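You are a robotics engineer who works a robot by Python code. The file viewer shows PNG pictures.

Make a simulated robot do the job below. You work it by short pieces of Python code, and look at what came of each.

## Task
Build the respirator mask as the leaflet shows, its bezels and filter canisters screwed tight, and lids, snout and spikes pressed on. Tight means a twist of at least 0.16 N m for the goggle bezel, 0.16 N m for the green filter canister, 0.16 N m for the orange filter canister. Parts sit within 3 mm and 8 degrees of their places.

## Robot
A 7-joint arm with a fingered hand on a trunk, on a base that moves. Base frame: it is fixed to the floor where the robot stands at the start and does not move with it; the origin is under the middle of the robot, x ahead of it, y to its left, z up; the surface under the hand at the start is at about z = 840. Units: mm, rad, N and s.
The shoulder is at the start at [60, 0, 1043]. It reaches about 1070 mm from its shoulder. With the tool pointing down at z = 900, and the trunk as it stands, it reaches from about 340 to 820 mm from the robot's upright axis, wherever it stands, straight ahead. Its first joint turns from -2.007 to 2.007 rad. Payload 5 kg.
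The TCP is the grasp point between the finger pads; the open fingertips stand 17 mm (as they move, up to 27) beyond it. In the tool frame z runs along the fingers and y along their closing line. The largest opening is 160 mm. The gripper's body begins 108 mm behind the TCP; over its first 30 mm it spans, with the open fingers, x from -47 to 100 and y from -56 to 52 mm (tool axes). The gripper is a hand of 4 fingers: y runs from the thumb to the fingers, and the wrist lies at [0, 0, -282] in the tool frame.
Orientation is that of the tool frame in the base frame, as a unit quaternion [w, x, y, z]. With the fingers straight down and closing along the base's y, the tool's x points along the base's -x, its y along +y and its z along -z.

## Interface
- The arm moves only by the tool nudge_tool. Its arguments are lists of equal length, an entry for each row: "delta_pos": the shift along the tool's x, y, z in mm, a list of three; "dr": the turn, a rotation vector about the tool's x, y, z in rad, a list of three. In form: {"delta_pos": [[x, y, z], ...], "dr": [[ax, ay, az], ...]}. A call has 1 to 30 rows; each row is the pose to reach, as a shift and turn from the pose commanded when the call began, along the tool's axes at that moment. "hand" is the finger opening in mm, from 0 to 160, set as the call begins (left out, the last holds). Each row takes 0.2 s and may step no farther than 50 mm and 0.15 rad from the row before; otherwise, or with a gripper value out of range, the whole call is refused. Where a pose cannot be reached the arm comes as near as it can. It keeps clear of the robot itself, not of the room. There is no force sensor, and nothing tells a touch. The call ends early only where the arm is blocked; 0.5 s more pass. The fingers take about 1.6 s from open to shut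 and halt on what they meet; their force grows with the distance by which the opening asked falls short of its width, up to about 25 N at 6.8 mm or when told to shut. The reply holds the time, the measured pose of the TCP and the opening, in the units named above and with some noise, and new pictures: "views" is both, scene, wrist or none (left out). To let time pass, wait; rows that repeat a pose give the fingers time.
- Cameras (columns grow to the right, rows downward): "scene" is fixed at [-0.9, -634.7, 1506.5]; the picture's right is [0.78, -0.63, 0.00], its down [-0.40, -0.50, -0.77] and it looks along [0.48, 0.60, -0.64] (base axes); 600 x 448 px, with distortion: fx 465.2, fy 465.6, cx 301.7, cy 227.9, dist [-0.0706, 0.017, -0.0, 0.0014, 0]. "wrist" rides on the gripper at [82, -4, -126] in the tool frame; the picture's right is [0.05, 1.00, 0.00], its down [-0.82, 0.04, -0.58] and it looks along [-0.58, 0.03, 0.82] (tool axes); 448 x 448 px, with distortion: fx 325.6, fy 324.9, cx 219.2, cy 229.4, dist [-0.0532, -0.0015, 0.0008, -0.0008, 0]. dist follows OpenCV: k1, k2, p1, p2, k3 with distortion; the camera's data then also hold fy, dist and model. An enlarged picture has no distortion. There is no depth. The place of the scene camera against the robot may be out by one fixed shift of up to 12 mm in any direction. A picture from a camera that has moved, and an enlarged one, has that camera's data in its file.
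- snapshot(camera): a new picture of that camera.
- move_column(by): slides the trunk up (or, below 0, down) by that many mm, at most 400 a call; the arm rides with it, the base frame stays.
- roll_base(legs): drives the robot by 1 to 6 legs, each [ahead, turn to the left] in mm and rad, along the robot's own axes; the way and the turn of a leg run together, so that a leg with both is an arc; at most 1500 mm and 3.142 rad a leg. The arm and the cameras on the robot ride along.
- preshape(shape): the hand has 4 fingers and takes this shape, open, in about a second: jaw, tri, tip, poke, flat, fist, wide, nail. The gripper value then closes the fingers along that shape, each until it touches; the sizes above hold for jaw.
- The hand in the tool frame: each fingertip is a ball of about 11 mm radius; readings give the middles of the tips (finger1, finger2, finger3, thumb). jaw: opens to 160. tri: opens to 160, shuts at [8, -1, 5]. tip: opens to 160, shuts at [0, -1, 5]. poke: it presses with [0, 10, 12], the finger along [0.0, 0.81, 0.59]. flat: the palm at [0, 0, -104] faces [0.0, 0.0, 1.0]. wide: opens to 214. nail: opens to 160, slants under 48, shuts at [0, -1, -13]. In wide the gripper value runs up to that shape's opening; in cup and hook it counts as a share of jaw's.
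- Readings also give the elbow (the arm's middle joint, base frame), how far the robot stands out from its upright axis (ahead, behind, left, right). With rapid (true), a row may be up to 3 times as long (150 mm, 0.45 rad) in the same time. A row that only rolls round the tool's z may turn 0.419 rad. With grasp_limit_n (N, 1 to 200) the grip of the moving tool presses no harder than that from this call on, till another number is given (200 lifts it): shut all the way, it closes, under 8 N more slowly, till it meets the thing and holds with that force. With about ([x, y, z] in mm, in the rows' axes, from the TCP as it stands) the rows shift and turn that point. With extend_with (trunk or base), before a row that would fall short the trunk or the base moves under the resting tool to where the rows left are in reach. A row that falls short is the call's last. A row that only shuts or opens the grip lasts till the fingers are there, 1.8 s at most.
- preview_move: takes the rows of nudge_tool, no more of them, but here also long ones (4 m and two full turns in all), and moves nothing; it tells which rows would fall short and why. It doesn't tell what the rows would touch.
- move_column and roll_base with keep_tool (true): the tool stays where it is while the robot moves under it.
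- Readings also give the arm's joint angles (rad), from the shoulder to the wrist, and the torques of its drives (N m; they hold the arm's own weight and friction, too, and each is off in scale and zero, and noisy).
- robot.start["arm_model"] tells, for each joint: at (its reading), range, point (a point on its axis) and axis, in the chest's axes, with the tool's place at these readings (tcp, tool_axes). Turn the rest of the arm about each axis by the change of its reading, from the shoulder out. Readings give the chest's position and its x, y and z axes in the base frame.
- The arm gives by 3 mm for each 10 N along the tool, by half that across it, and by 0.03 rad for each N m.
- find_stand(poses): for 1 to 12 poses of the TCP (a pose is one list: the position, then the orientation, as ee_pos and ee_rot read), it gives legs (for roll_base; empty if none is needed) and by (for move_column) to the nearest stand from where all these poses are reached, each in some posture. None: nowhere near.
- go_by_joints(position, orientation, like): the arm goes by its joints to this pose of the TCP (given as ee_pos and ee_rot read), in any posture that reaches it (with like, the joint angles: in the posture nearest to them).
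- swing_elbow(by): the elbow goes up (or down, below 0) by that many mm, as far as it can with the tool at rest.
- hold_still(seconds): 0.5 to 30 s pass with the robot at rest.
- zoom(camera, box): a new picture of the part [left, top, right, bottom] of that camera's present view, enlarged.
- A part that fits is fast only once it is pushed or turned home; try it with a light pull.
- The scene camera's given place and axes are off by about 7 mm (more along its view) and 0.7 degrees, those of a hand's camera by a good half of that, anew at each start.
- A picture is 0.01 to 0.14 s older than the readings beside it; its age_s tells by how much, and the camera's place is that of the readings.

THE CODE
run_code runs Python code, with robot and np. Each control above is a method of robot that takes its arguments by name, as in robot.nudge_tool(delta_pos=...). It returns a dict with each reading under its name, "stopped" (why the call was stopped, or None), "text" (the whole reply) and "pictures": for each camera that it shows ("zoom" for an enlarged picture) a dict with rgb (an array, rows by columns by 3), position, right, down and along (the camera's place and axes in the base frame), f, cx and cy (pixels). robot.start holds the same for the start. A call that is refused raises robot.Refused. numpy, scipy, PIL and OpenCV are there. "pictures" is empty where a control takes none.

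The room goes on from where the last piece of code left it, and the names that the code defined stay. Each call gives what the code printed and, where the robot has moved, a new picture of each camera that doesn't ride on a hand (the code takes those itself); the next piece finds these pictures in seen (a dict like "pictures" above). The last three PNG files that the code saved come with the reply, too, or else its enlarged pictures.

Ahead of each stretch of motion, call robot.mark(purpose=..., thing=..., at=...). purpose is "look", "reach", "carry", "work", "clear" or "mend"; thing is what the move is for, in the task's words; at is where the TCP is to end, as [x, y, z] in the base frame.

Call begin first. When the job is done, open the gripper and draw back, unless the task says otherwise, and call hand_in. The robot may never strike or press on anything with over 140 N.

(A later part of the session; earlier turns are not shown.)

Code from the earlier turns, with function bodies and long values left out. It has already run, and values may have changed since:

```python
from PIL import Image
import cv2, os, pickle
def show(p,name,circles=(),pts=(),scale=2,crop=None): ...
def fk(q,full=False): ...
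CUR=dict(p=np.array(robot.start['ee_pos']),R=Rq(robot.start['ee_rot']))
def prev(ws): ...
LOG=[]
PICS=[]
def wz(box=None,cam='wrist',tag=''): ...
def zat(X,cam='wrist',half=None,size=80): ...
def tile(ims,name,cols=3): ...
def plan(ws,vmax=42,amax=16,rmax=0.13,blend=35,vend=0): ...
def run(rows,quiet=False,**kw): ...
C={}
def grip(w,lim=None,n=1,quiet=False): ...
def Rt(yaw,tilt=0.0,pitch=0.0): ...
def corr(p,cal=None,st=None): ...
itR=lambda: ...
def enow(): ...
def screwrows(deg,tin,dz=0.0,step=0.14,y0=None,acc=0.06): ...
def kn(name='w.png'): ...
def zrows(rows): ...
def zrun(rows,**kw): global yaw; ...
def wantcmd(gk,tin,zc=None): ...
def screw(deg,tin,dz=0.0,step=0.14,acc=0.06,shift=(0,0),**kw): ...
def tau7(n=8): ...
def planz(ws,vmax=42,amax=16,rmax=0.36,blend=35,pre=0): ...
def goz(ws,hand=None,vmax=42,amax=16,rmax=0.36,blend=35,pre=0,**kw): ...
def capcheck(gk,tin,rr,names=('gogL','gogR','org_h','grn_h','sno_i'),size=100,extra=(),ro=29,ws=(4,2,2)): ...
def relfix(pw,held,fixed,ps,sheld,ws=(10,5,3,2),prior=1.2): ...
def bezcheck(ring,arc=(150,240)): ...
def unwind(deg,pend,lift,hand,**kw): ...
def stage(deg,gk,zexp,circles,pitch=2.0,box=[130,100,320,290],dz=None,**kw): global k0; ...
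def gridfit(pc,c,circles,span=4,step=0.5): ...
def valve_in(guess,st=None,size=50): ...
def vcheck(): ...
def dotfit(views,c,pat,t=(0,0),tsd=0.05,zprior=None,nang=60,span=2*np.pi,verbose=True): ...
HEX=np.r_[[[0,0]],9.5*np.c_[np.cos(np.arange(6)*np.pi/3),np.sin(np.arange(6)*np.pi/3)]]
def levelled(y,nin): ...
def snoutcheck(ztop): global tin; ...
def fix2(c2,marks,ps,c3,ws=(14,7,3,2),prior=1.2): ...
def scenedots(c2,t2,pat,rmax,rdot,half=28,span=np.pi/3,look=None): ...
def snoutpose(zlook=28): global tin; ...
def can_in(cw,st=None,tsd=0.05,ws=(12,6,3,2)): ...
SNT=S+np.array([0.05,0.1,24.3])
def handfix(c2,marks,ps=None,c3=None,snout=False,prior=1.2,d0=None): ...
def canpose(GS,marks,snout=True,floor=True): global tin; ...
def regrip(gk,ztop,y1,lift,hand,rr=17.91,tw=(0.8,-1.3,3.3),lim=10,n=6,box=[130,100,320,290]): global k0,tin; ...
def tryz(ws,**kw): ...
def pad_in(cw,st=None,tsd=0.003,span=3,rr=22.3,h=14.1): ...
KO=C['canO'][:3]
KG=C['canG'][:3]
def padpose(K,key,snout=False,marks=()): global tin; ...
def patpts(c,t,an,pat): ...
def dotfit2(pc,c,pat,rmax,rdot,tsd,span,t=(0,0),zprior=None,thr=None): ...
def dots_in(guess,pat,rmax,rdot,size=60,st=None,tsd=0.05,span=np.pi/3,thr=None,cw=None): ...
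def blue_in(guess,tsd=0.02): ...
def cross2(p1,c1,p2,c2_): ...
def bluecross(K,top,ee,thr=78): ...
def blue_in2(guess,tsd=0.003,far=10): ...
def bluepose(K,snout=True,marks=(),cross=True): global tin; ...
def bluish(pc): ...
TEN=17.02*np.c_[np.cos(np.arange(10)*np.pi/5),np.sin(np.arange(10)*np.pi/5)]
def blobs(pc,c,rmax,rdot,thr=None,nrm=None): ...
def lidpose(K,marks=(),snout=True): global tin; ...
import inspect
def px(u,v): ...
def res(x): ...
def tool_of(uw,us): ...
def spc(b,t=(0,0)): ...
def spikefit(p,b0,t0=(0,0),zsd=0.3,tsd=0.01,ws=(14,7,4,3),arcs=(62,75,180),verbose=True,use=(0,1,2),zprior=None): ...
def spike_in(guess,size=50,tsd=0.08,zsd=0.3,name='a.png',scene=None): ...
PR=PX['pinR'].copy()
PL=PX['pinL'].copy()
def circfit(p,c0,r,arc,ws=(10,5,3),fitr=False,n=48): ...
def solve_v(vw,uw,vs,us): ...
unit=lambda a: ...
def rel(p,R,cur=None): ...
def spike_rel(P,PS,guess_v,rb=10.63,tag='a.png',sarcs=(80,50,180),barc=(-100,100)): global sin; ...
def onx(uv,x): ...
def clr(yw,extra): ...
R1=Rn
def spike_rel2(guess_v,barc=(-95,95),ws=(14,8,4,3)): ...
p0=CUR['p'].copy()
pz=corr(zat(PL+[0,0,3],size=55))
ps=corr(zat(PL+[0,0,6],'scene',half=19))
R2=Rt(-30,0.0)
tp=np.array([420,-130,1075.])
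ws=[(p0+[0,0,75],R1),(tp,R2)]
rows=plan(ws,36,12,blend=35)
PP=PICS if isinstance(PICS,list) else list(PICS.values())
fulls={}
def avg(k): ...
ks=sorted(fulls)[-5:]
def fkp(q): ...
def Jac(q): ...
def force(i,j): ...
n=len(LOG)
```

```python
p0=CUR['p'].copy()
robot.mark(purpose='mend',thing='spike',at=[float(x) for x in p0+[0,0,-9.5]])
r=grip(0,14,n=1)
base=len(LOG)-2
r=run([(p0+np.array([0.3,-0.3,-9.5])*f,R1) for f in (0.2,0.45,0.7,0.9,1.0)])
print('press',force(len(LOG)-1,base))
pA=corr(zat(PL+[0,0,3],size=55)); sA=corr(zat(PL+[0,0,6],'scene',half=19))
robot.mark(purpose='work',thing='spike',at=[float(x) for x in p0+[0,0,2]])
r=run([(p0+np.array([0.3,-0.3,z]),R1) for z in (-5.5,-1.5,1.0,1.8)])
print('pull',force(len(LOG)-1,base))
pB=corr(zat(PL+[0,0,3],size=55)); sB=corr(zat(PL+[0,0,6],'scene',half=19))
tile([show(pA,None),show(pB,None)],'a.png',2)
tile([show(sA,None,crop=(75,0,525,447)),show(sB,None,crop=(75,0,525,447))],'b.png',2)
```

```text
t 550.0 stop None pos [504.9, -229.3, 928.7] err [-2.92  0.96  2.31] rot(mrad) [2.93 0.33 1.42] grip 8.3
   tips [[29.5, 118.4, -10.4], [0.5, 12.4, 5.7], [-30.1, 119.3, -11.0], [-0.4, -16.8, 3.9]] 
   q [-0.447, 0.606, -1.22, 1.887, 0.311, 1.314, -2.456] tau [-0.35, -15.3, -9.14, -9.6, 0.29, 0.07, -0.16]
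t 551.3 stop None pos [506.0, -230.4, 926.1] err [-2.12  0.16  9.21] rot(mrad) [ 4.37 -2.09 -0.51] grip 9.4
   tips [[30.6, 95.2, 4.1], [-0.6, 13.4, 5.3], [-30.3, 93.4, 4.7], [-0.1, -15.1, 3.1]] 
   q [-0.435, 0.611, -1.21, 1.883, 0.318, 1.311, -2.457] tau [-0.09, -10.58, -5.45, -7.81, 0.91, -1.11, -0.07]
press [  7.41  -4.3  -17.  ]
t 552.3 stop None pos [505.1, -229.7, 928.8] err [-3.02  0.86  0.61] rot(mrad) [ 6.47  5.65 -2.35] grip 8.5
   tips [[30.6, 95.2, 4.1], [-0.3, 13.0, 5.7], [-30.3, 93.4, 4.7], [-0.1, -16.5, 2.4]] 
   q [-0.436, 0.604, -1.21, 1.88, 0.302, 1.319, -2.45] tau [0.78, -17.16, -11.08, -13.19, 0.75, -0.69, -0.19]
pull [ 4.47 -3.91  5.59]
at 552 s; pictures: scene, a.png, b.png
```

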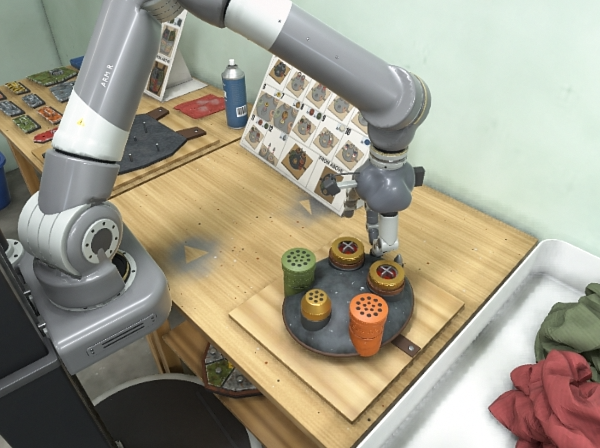

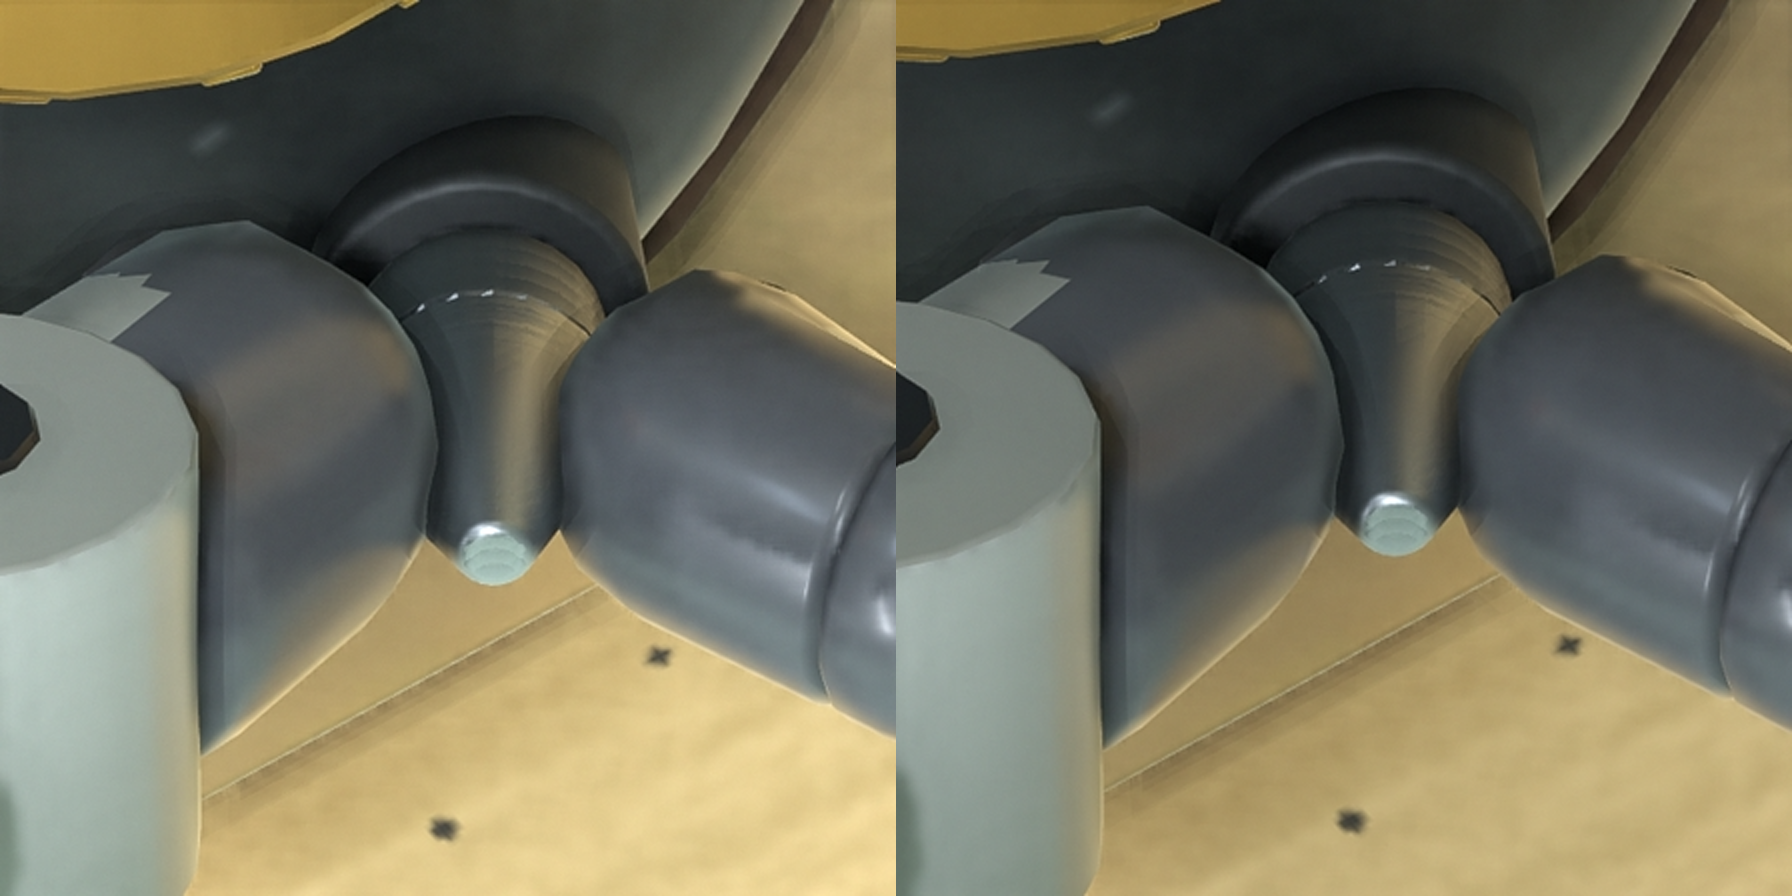

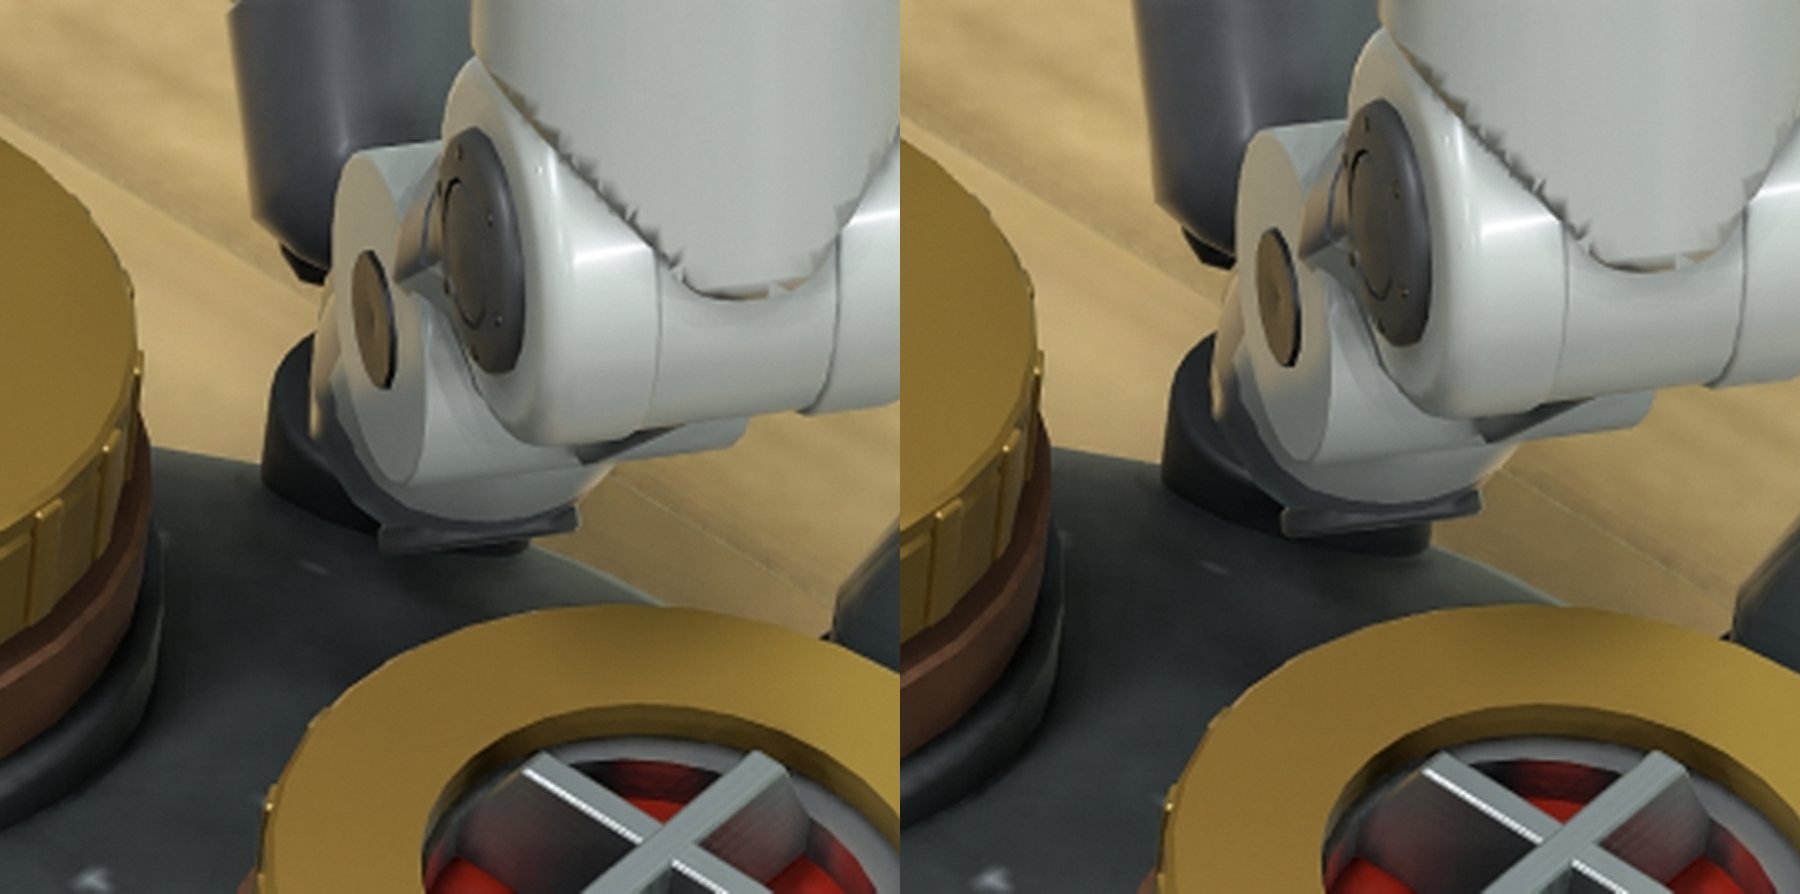

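```python
p0=CUR['p'].copy()
R2=Rt(-30,0.0); tp=np.array([420,-130,1075.])
robot.mark(purpose='clear',thing='spike',at=[float(x) for x in tp])
r=run([(p0+[0,0,-1.5],R1)]*2,hand=28.0,grasp_limit_n=8)
p0=CUR['p'].copy()
ws=[(p0+[0,0,75],R1),(tp,R2)]
rows=plan(ws,36,12,blend=35)
r=run(rows[:3],quiet=True)
r=run(rows[3:],hand=100.0)
ps=corr(zat(np.array([410,-275,915.]),'scene',half=70)); show(ps,'a.png')
p1=corr(zat(np.array([508,-255,915.]),'scene',half=24)); show(p1,'b.png',spc([PL[0],PL[1],906])+spc([PR[0]+0.6,PR[1]+0.4,906]))
pf=corr(wz()); show(pf,'c.png')
```

```text
t 553.1 stop None pos [507.7, -230.7, 930.2] err [-0.42 -0.14  3.51] rot(mrad) [ 4.89 -0.16 -0.49] grip 15.3
   tips [[30.1, 96.4, 3.8], [0.2, 17.7, 5.8], [-30.1, 95.8, 3.9], [-0.1, -19.5, 3.6]] 
   q [-0.435, 0.604, -1.21, 1.874, 0.304, 1.318, -2.45] tau [-0.47, -15.8, -8.63, -9.08, 0.34, 0.24, -0.25]
t 556.2 stop None pos [417.4, -130.8, 1077.7] err [-2.6 -0.8  2.7] rot(mrad) [ 4.76 -5.42  1.62] grip 97.5
   tips [[29.6, 124.4, -14.9], [-0.7, 60.3, 7.1], [-30.2, 124.8, -15.6], [0.1, -62.5, 3.8]] 
   q [-1.319, 0.449, -1.998, 1.979, -0.077, 1.649, -2.349] tau [0.29, -3.59, -6.3, -11.2, 0.19, 0.38, -0.18]
at 556 s; pictures: scene, a.png, b.png, c.png
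```

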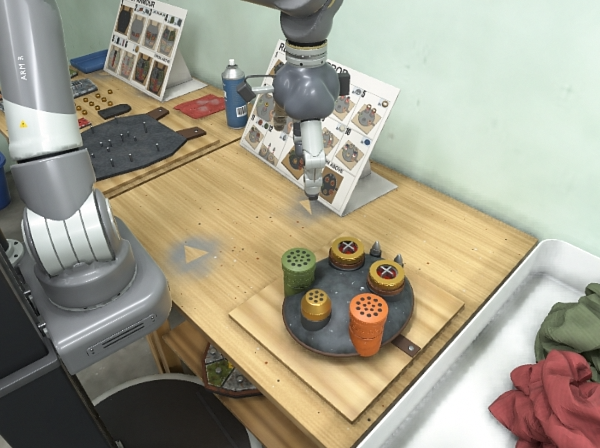

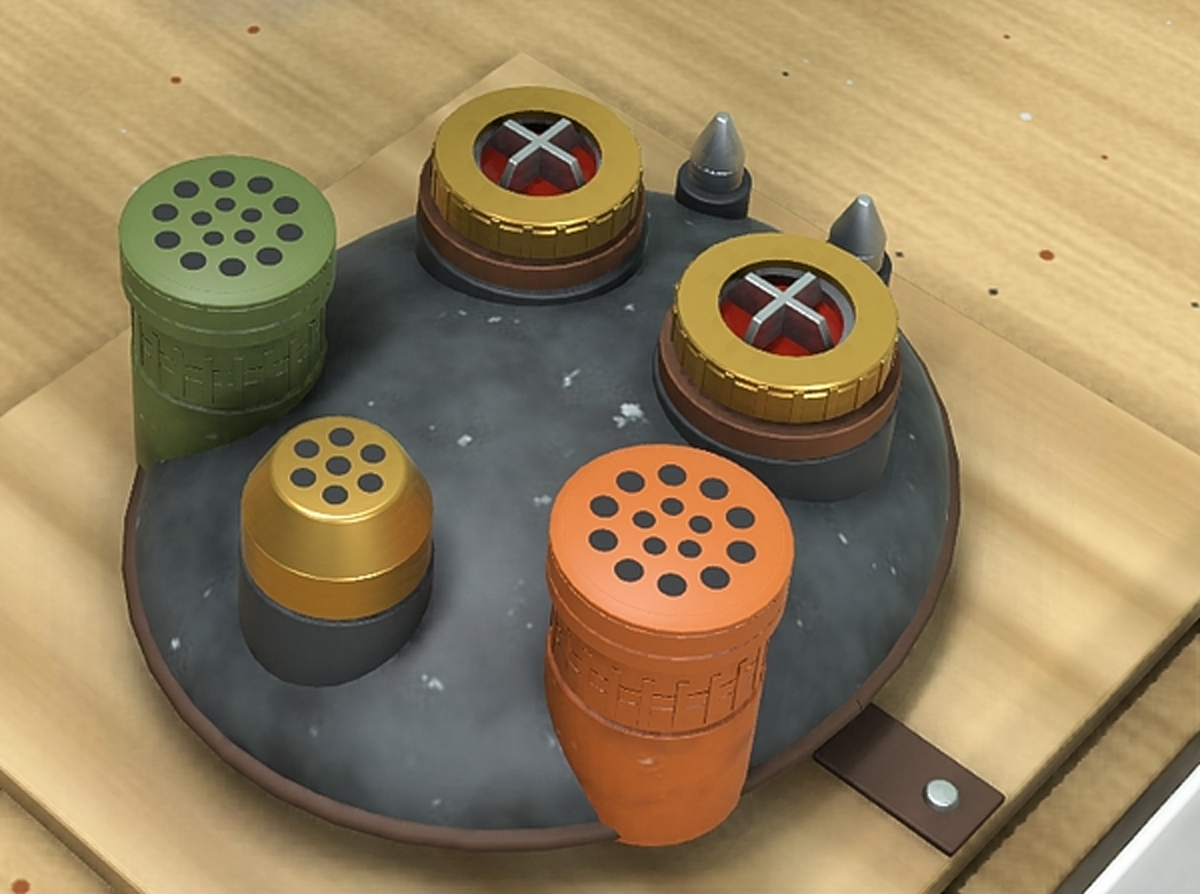

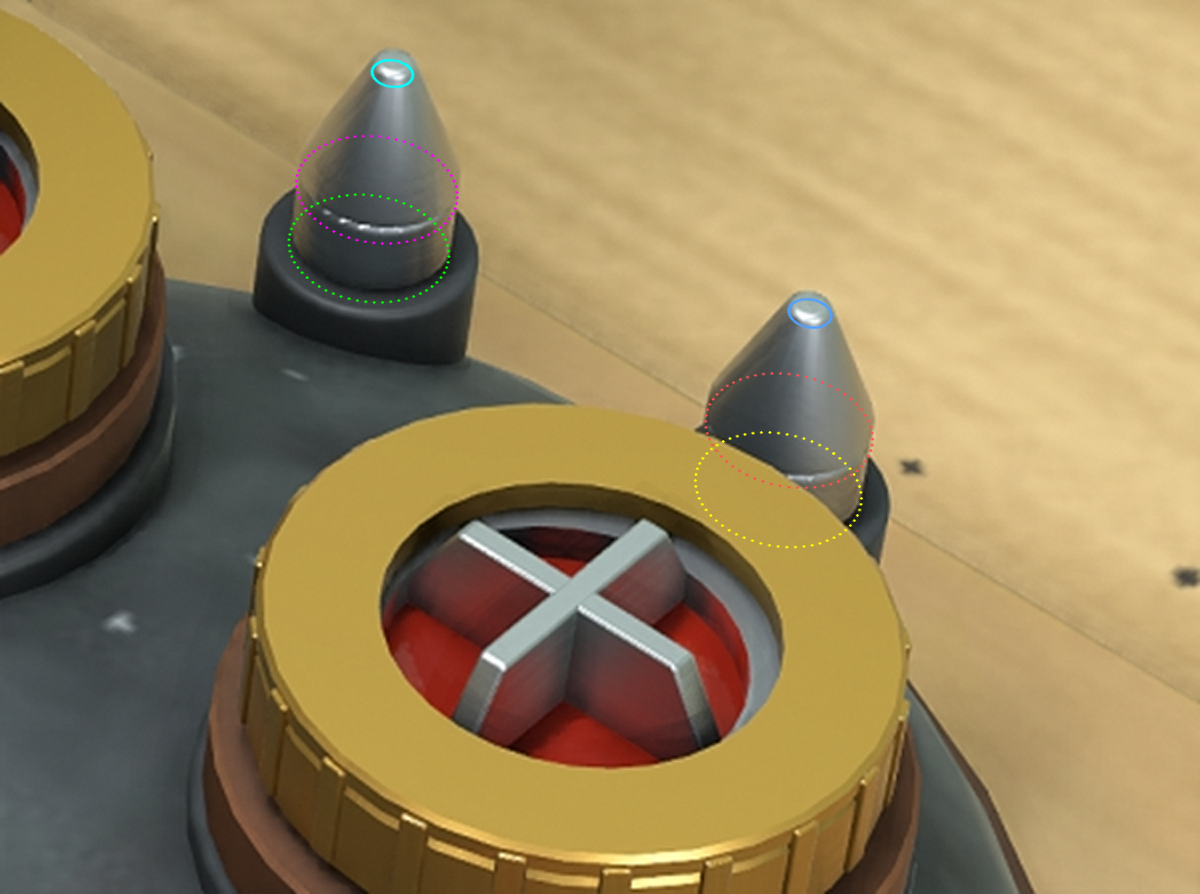

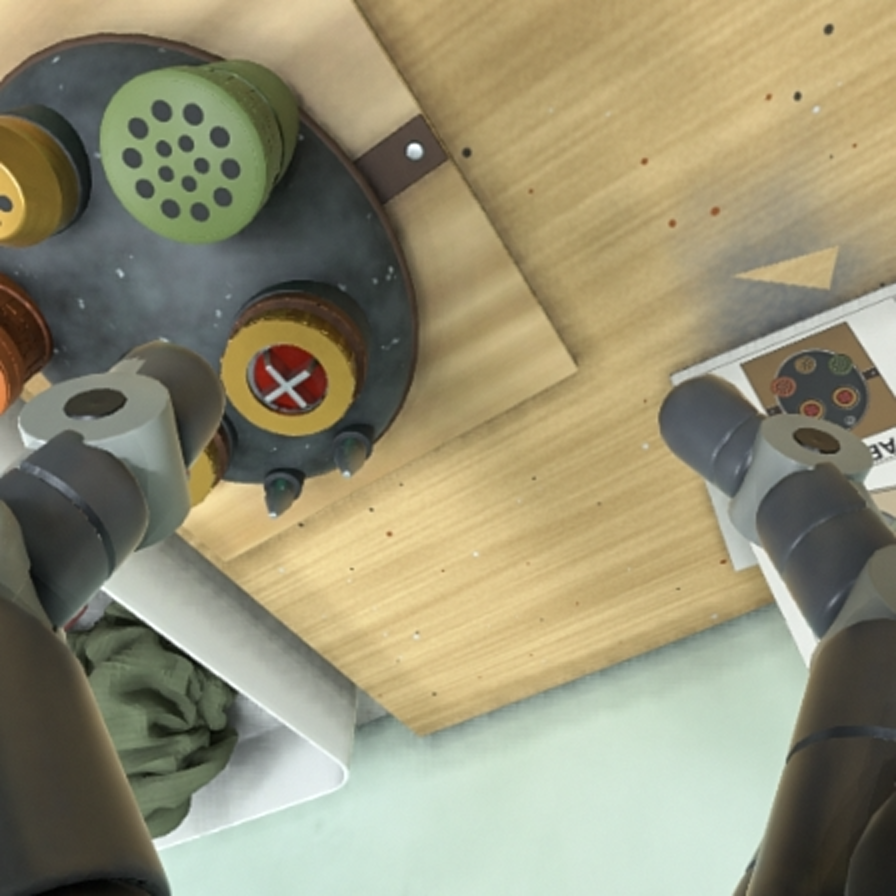

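```python
for nm,Kk in (('green',KG),('orange',KO)):
    p=corr(zat(Kk+[0,0,6],'scene',half=30)); c3,t3,an=dotfit2(p,Kk+[0,0,11.9],TEN,23.5,3.5,0.05,np.pi/5,zprior=(Kk[2]+11.9,0.05)); print(nm,'lid off',c3-Kk)
p=corr(zat(SNT,'scene',half=20)); uv,a=blobs(p,SNT,16.5,3.2); print(dotfit([(p,uv)],SNT,HEX,tsd=0.05,span=np.pi/3,verbose=False)[:2],SNT)
pS=corr(zat(PL+[0,0,2],'scene',half=12))
pl=wz([312,165,345,203],'scene')
pw1=corr(zat(np.array([508,-255,915.]),size=110))
pw2=corr(zat(C['bezL'][:3],size=80))
tile([show(pS,None,crop=(75,0,525,447)),show(pw1,None)],'a.png',2)
im=show(pl,None); im=cv2.resize(im,(int(im.shape[1]*894/im.shape[0]),894))
Image.fromarray(np.hstack([im,show(pw2,None)[:894]])).save('b.png')
s0=robot.start['pictures']['scene']['rgb']; s1=wz(None,'scene')['rgb']
Image.fromarray(np.hstack([cv2.resize(s,None,fx=1.5,fy=1.5,interpolation=cv2.INTER_CUBIC) for s in (s0,s1)])).save('c.png')
```

```text
dots [10] centre [ 348.58 -196.85  958.28] tilt deg [ 0.03 -0.14] rms 0.014
green lid off [ 0.27  0.25 11.89]
dots [10] centre [ 365.   -345.89  958.19] tilt deg [-0.   -0.15] rms 0.012
orange lid off [ 0.25  0.25 11.89]
(array([ 321.14, -275.11,  949.87]), array([ 0., -0.])) [ 320.8  -275.44  950.42]
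at 556 s; pictures: a.png, c.png
```

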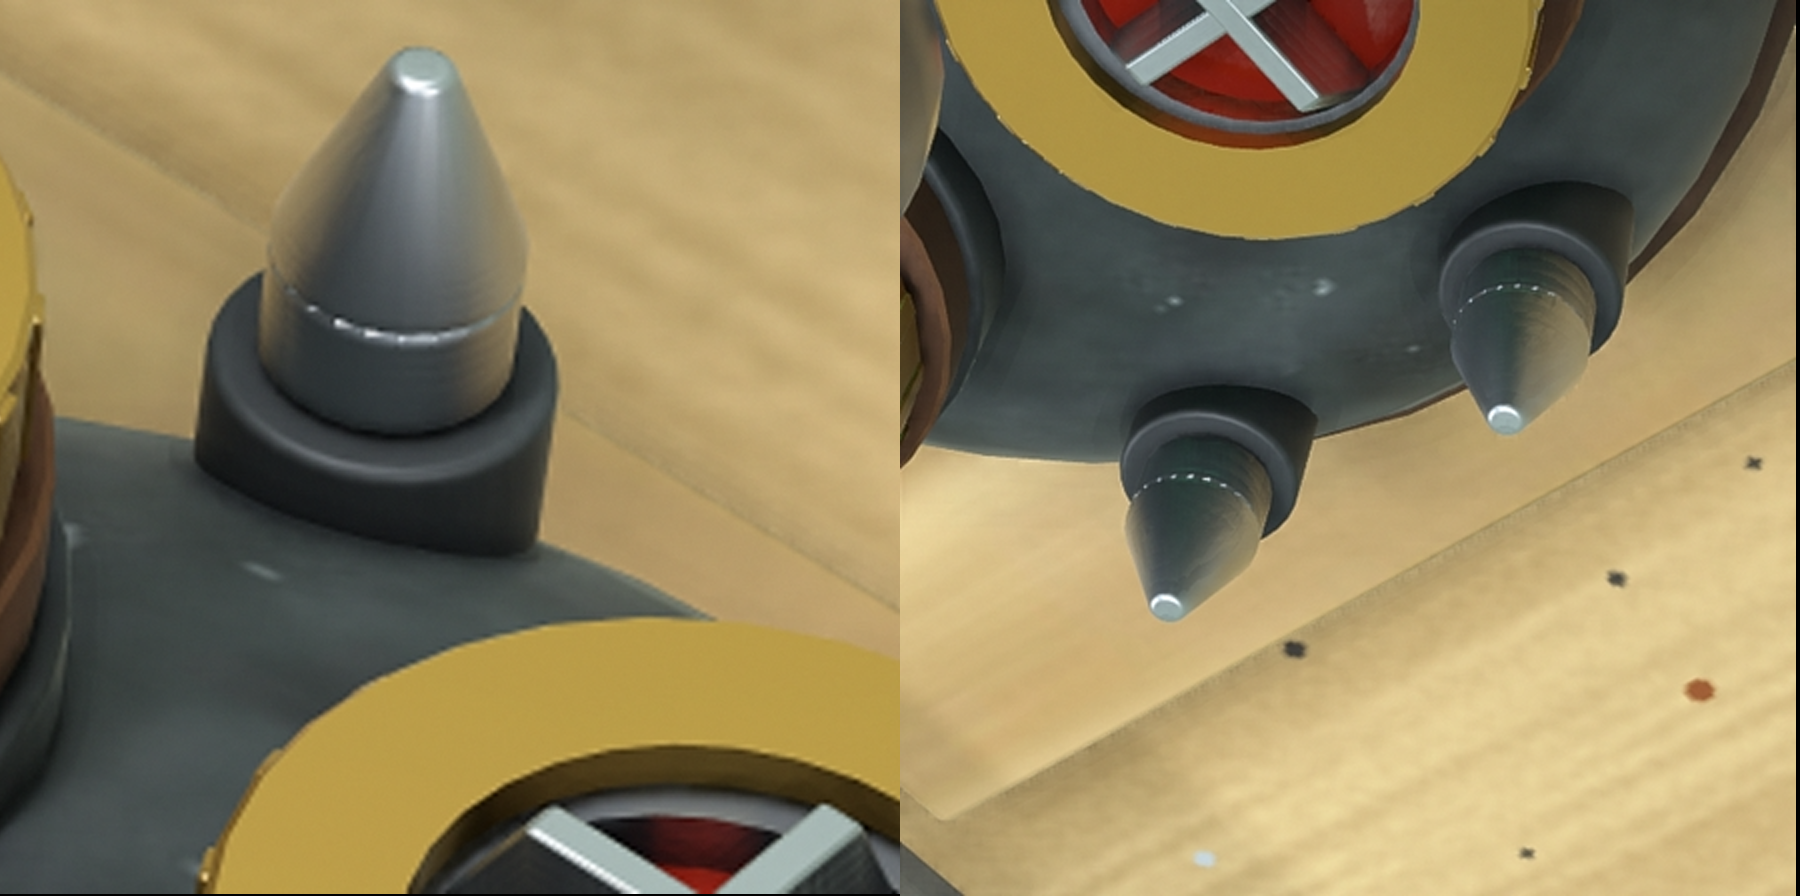

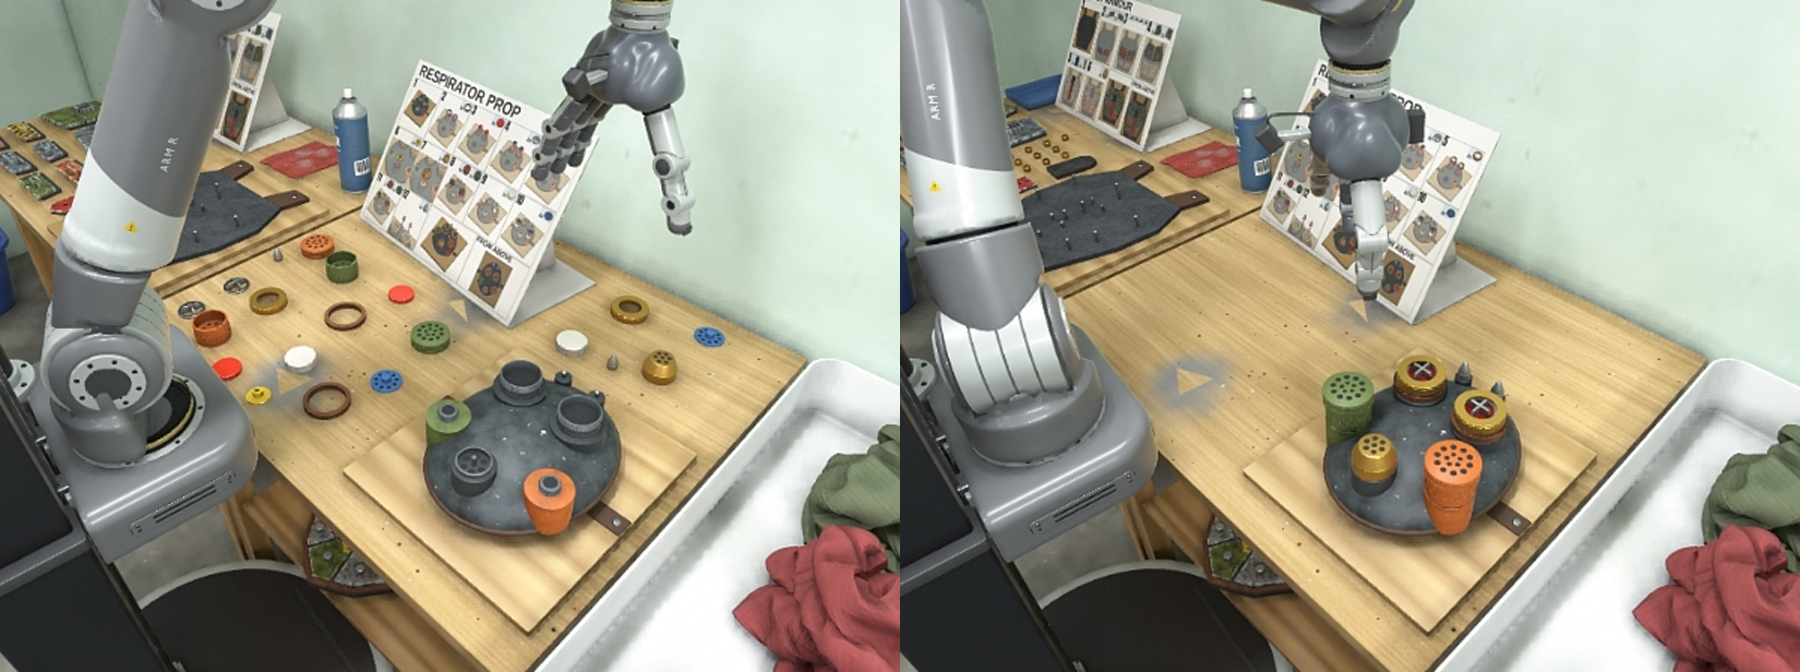

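```python
pl=wz([300,160,360,205],'scene'); show(pl,'a.png')
pw3=wz([360,150,446,236],'wrist'); show(pw3,'b.png')
```

```text
at 556 s; pictures: a.png, b.png
```

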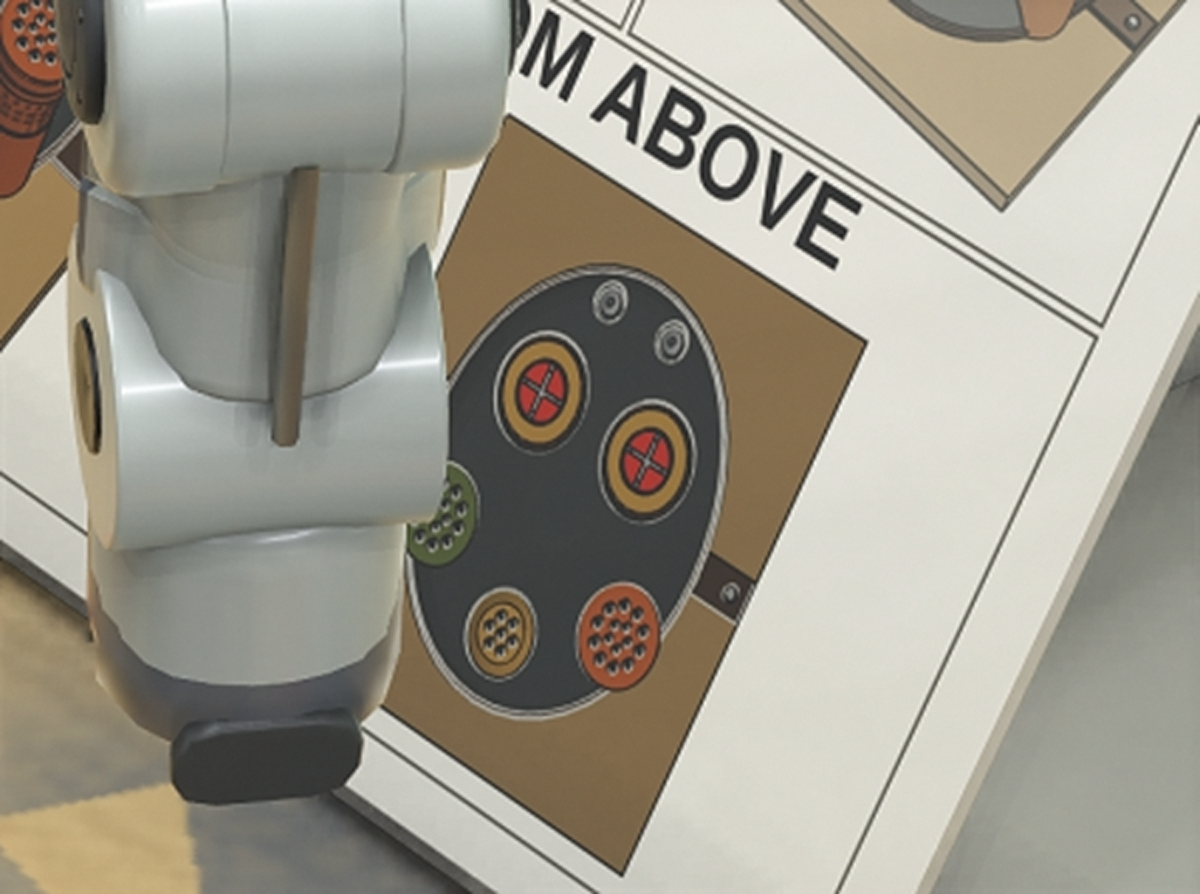

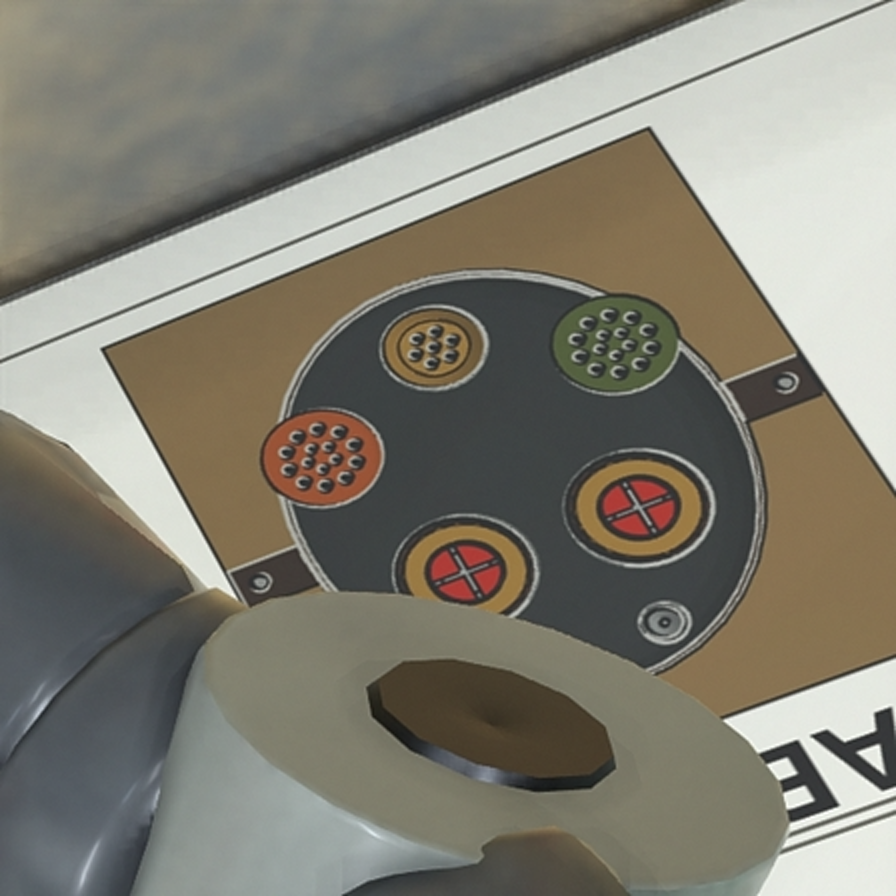

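Request:
hand_in()

```text
Handed in.
```

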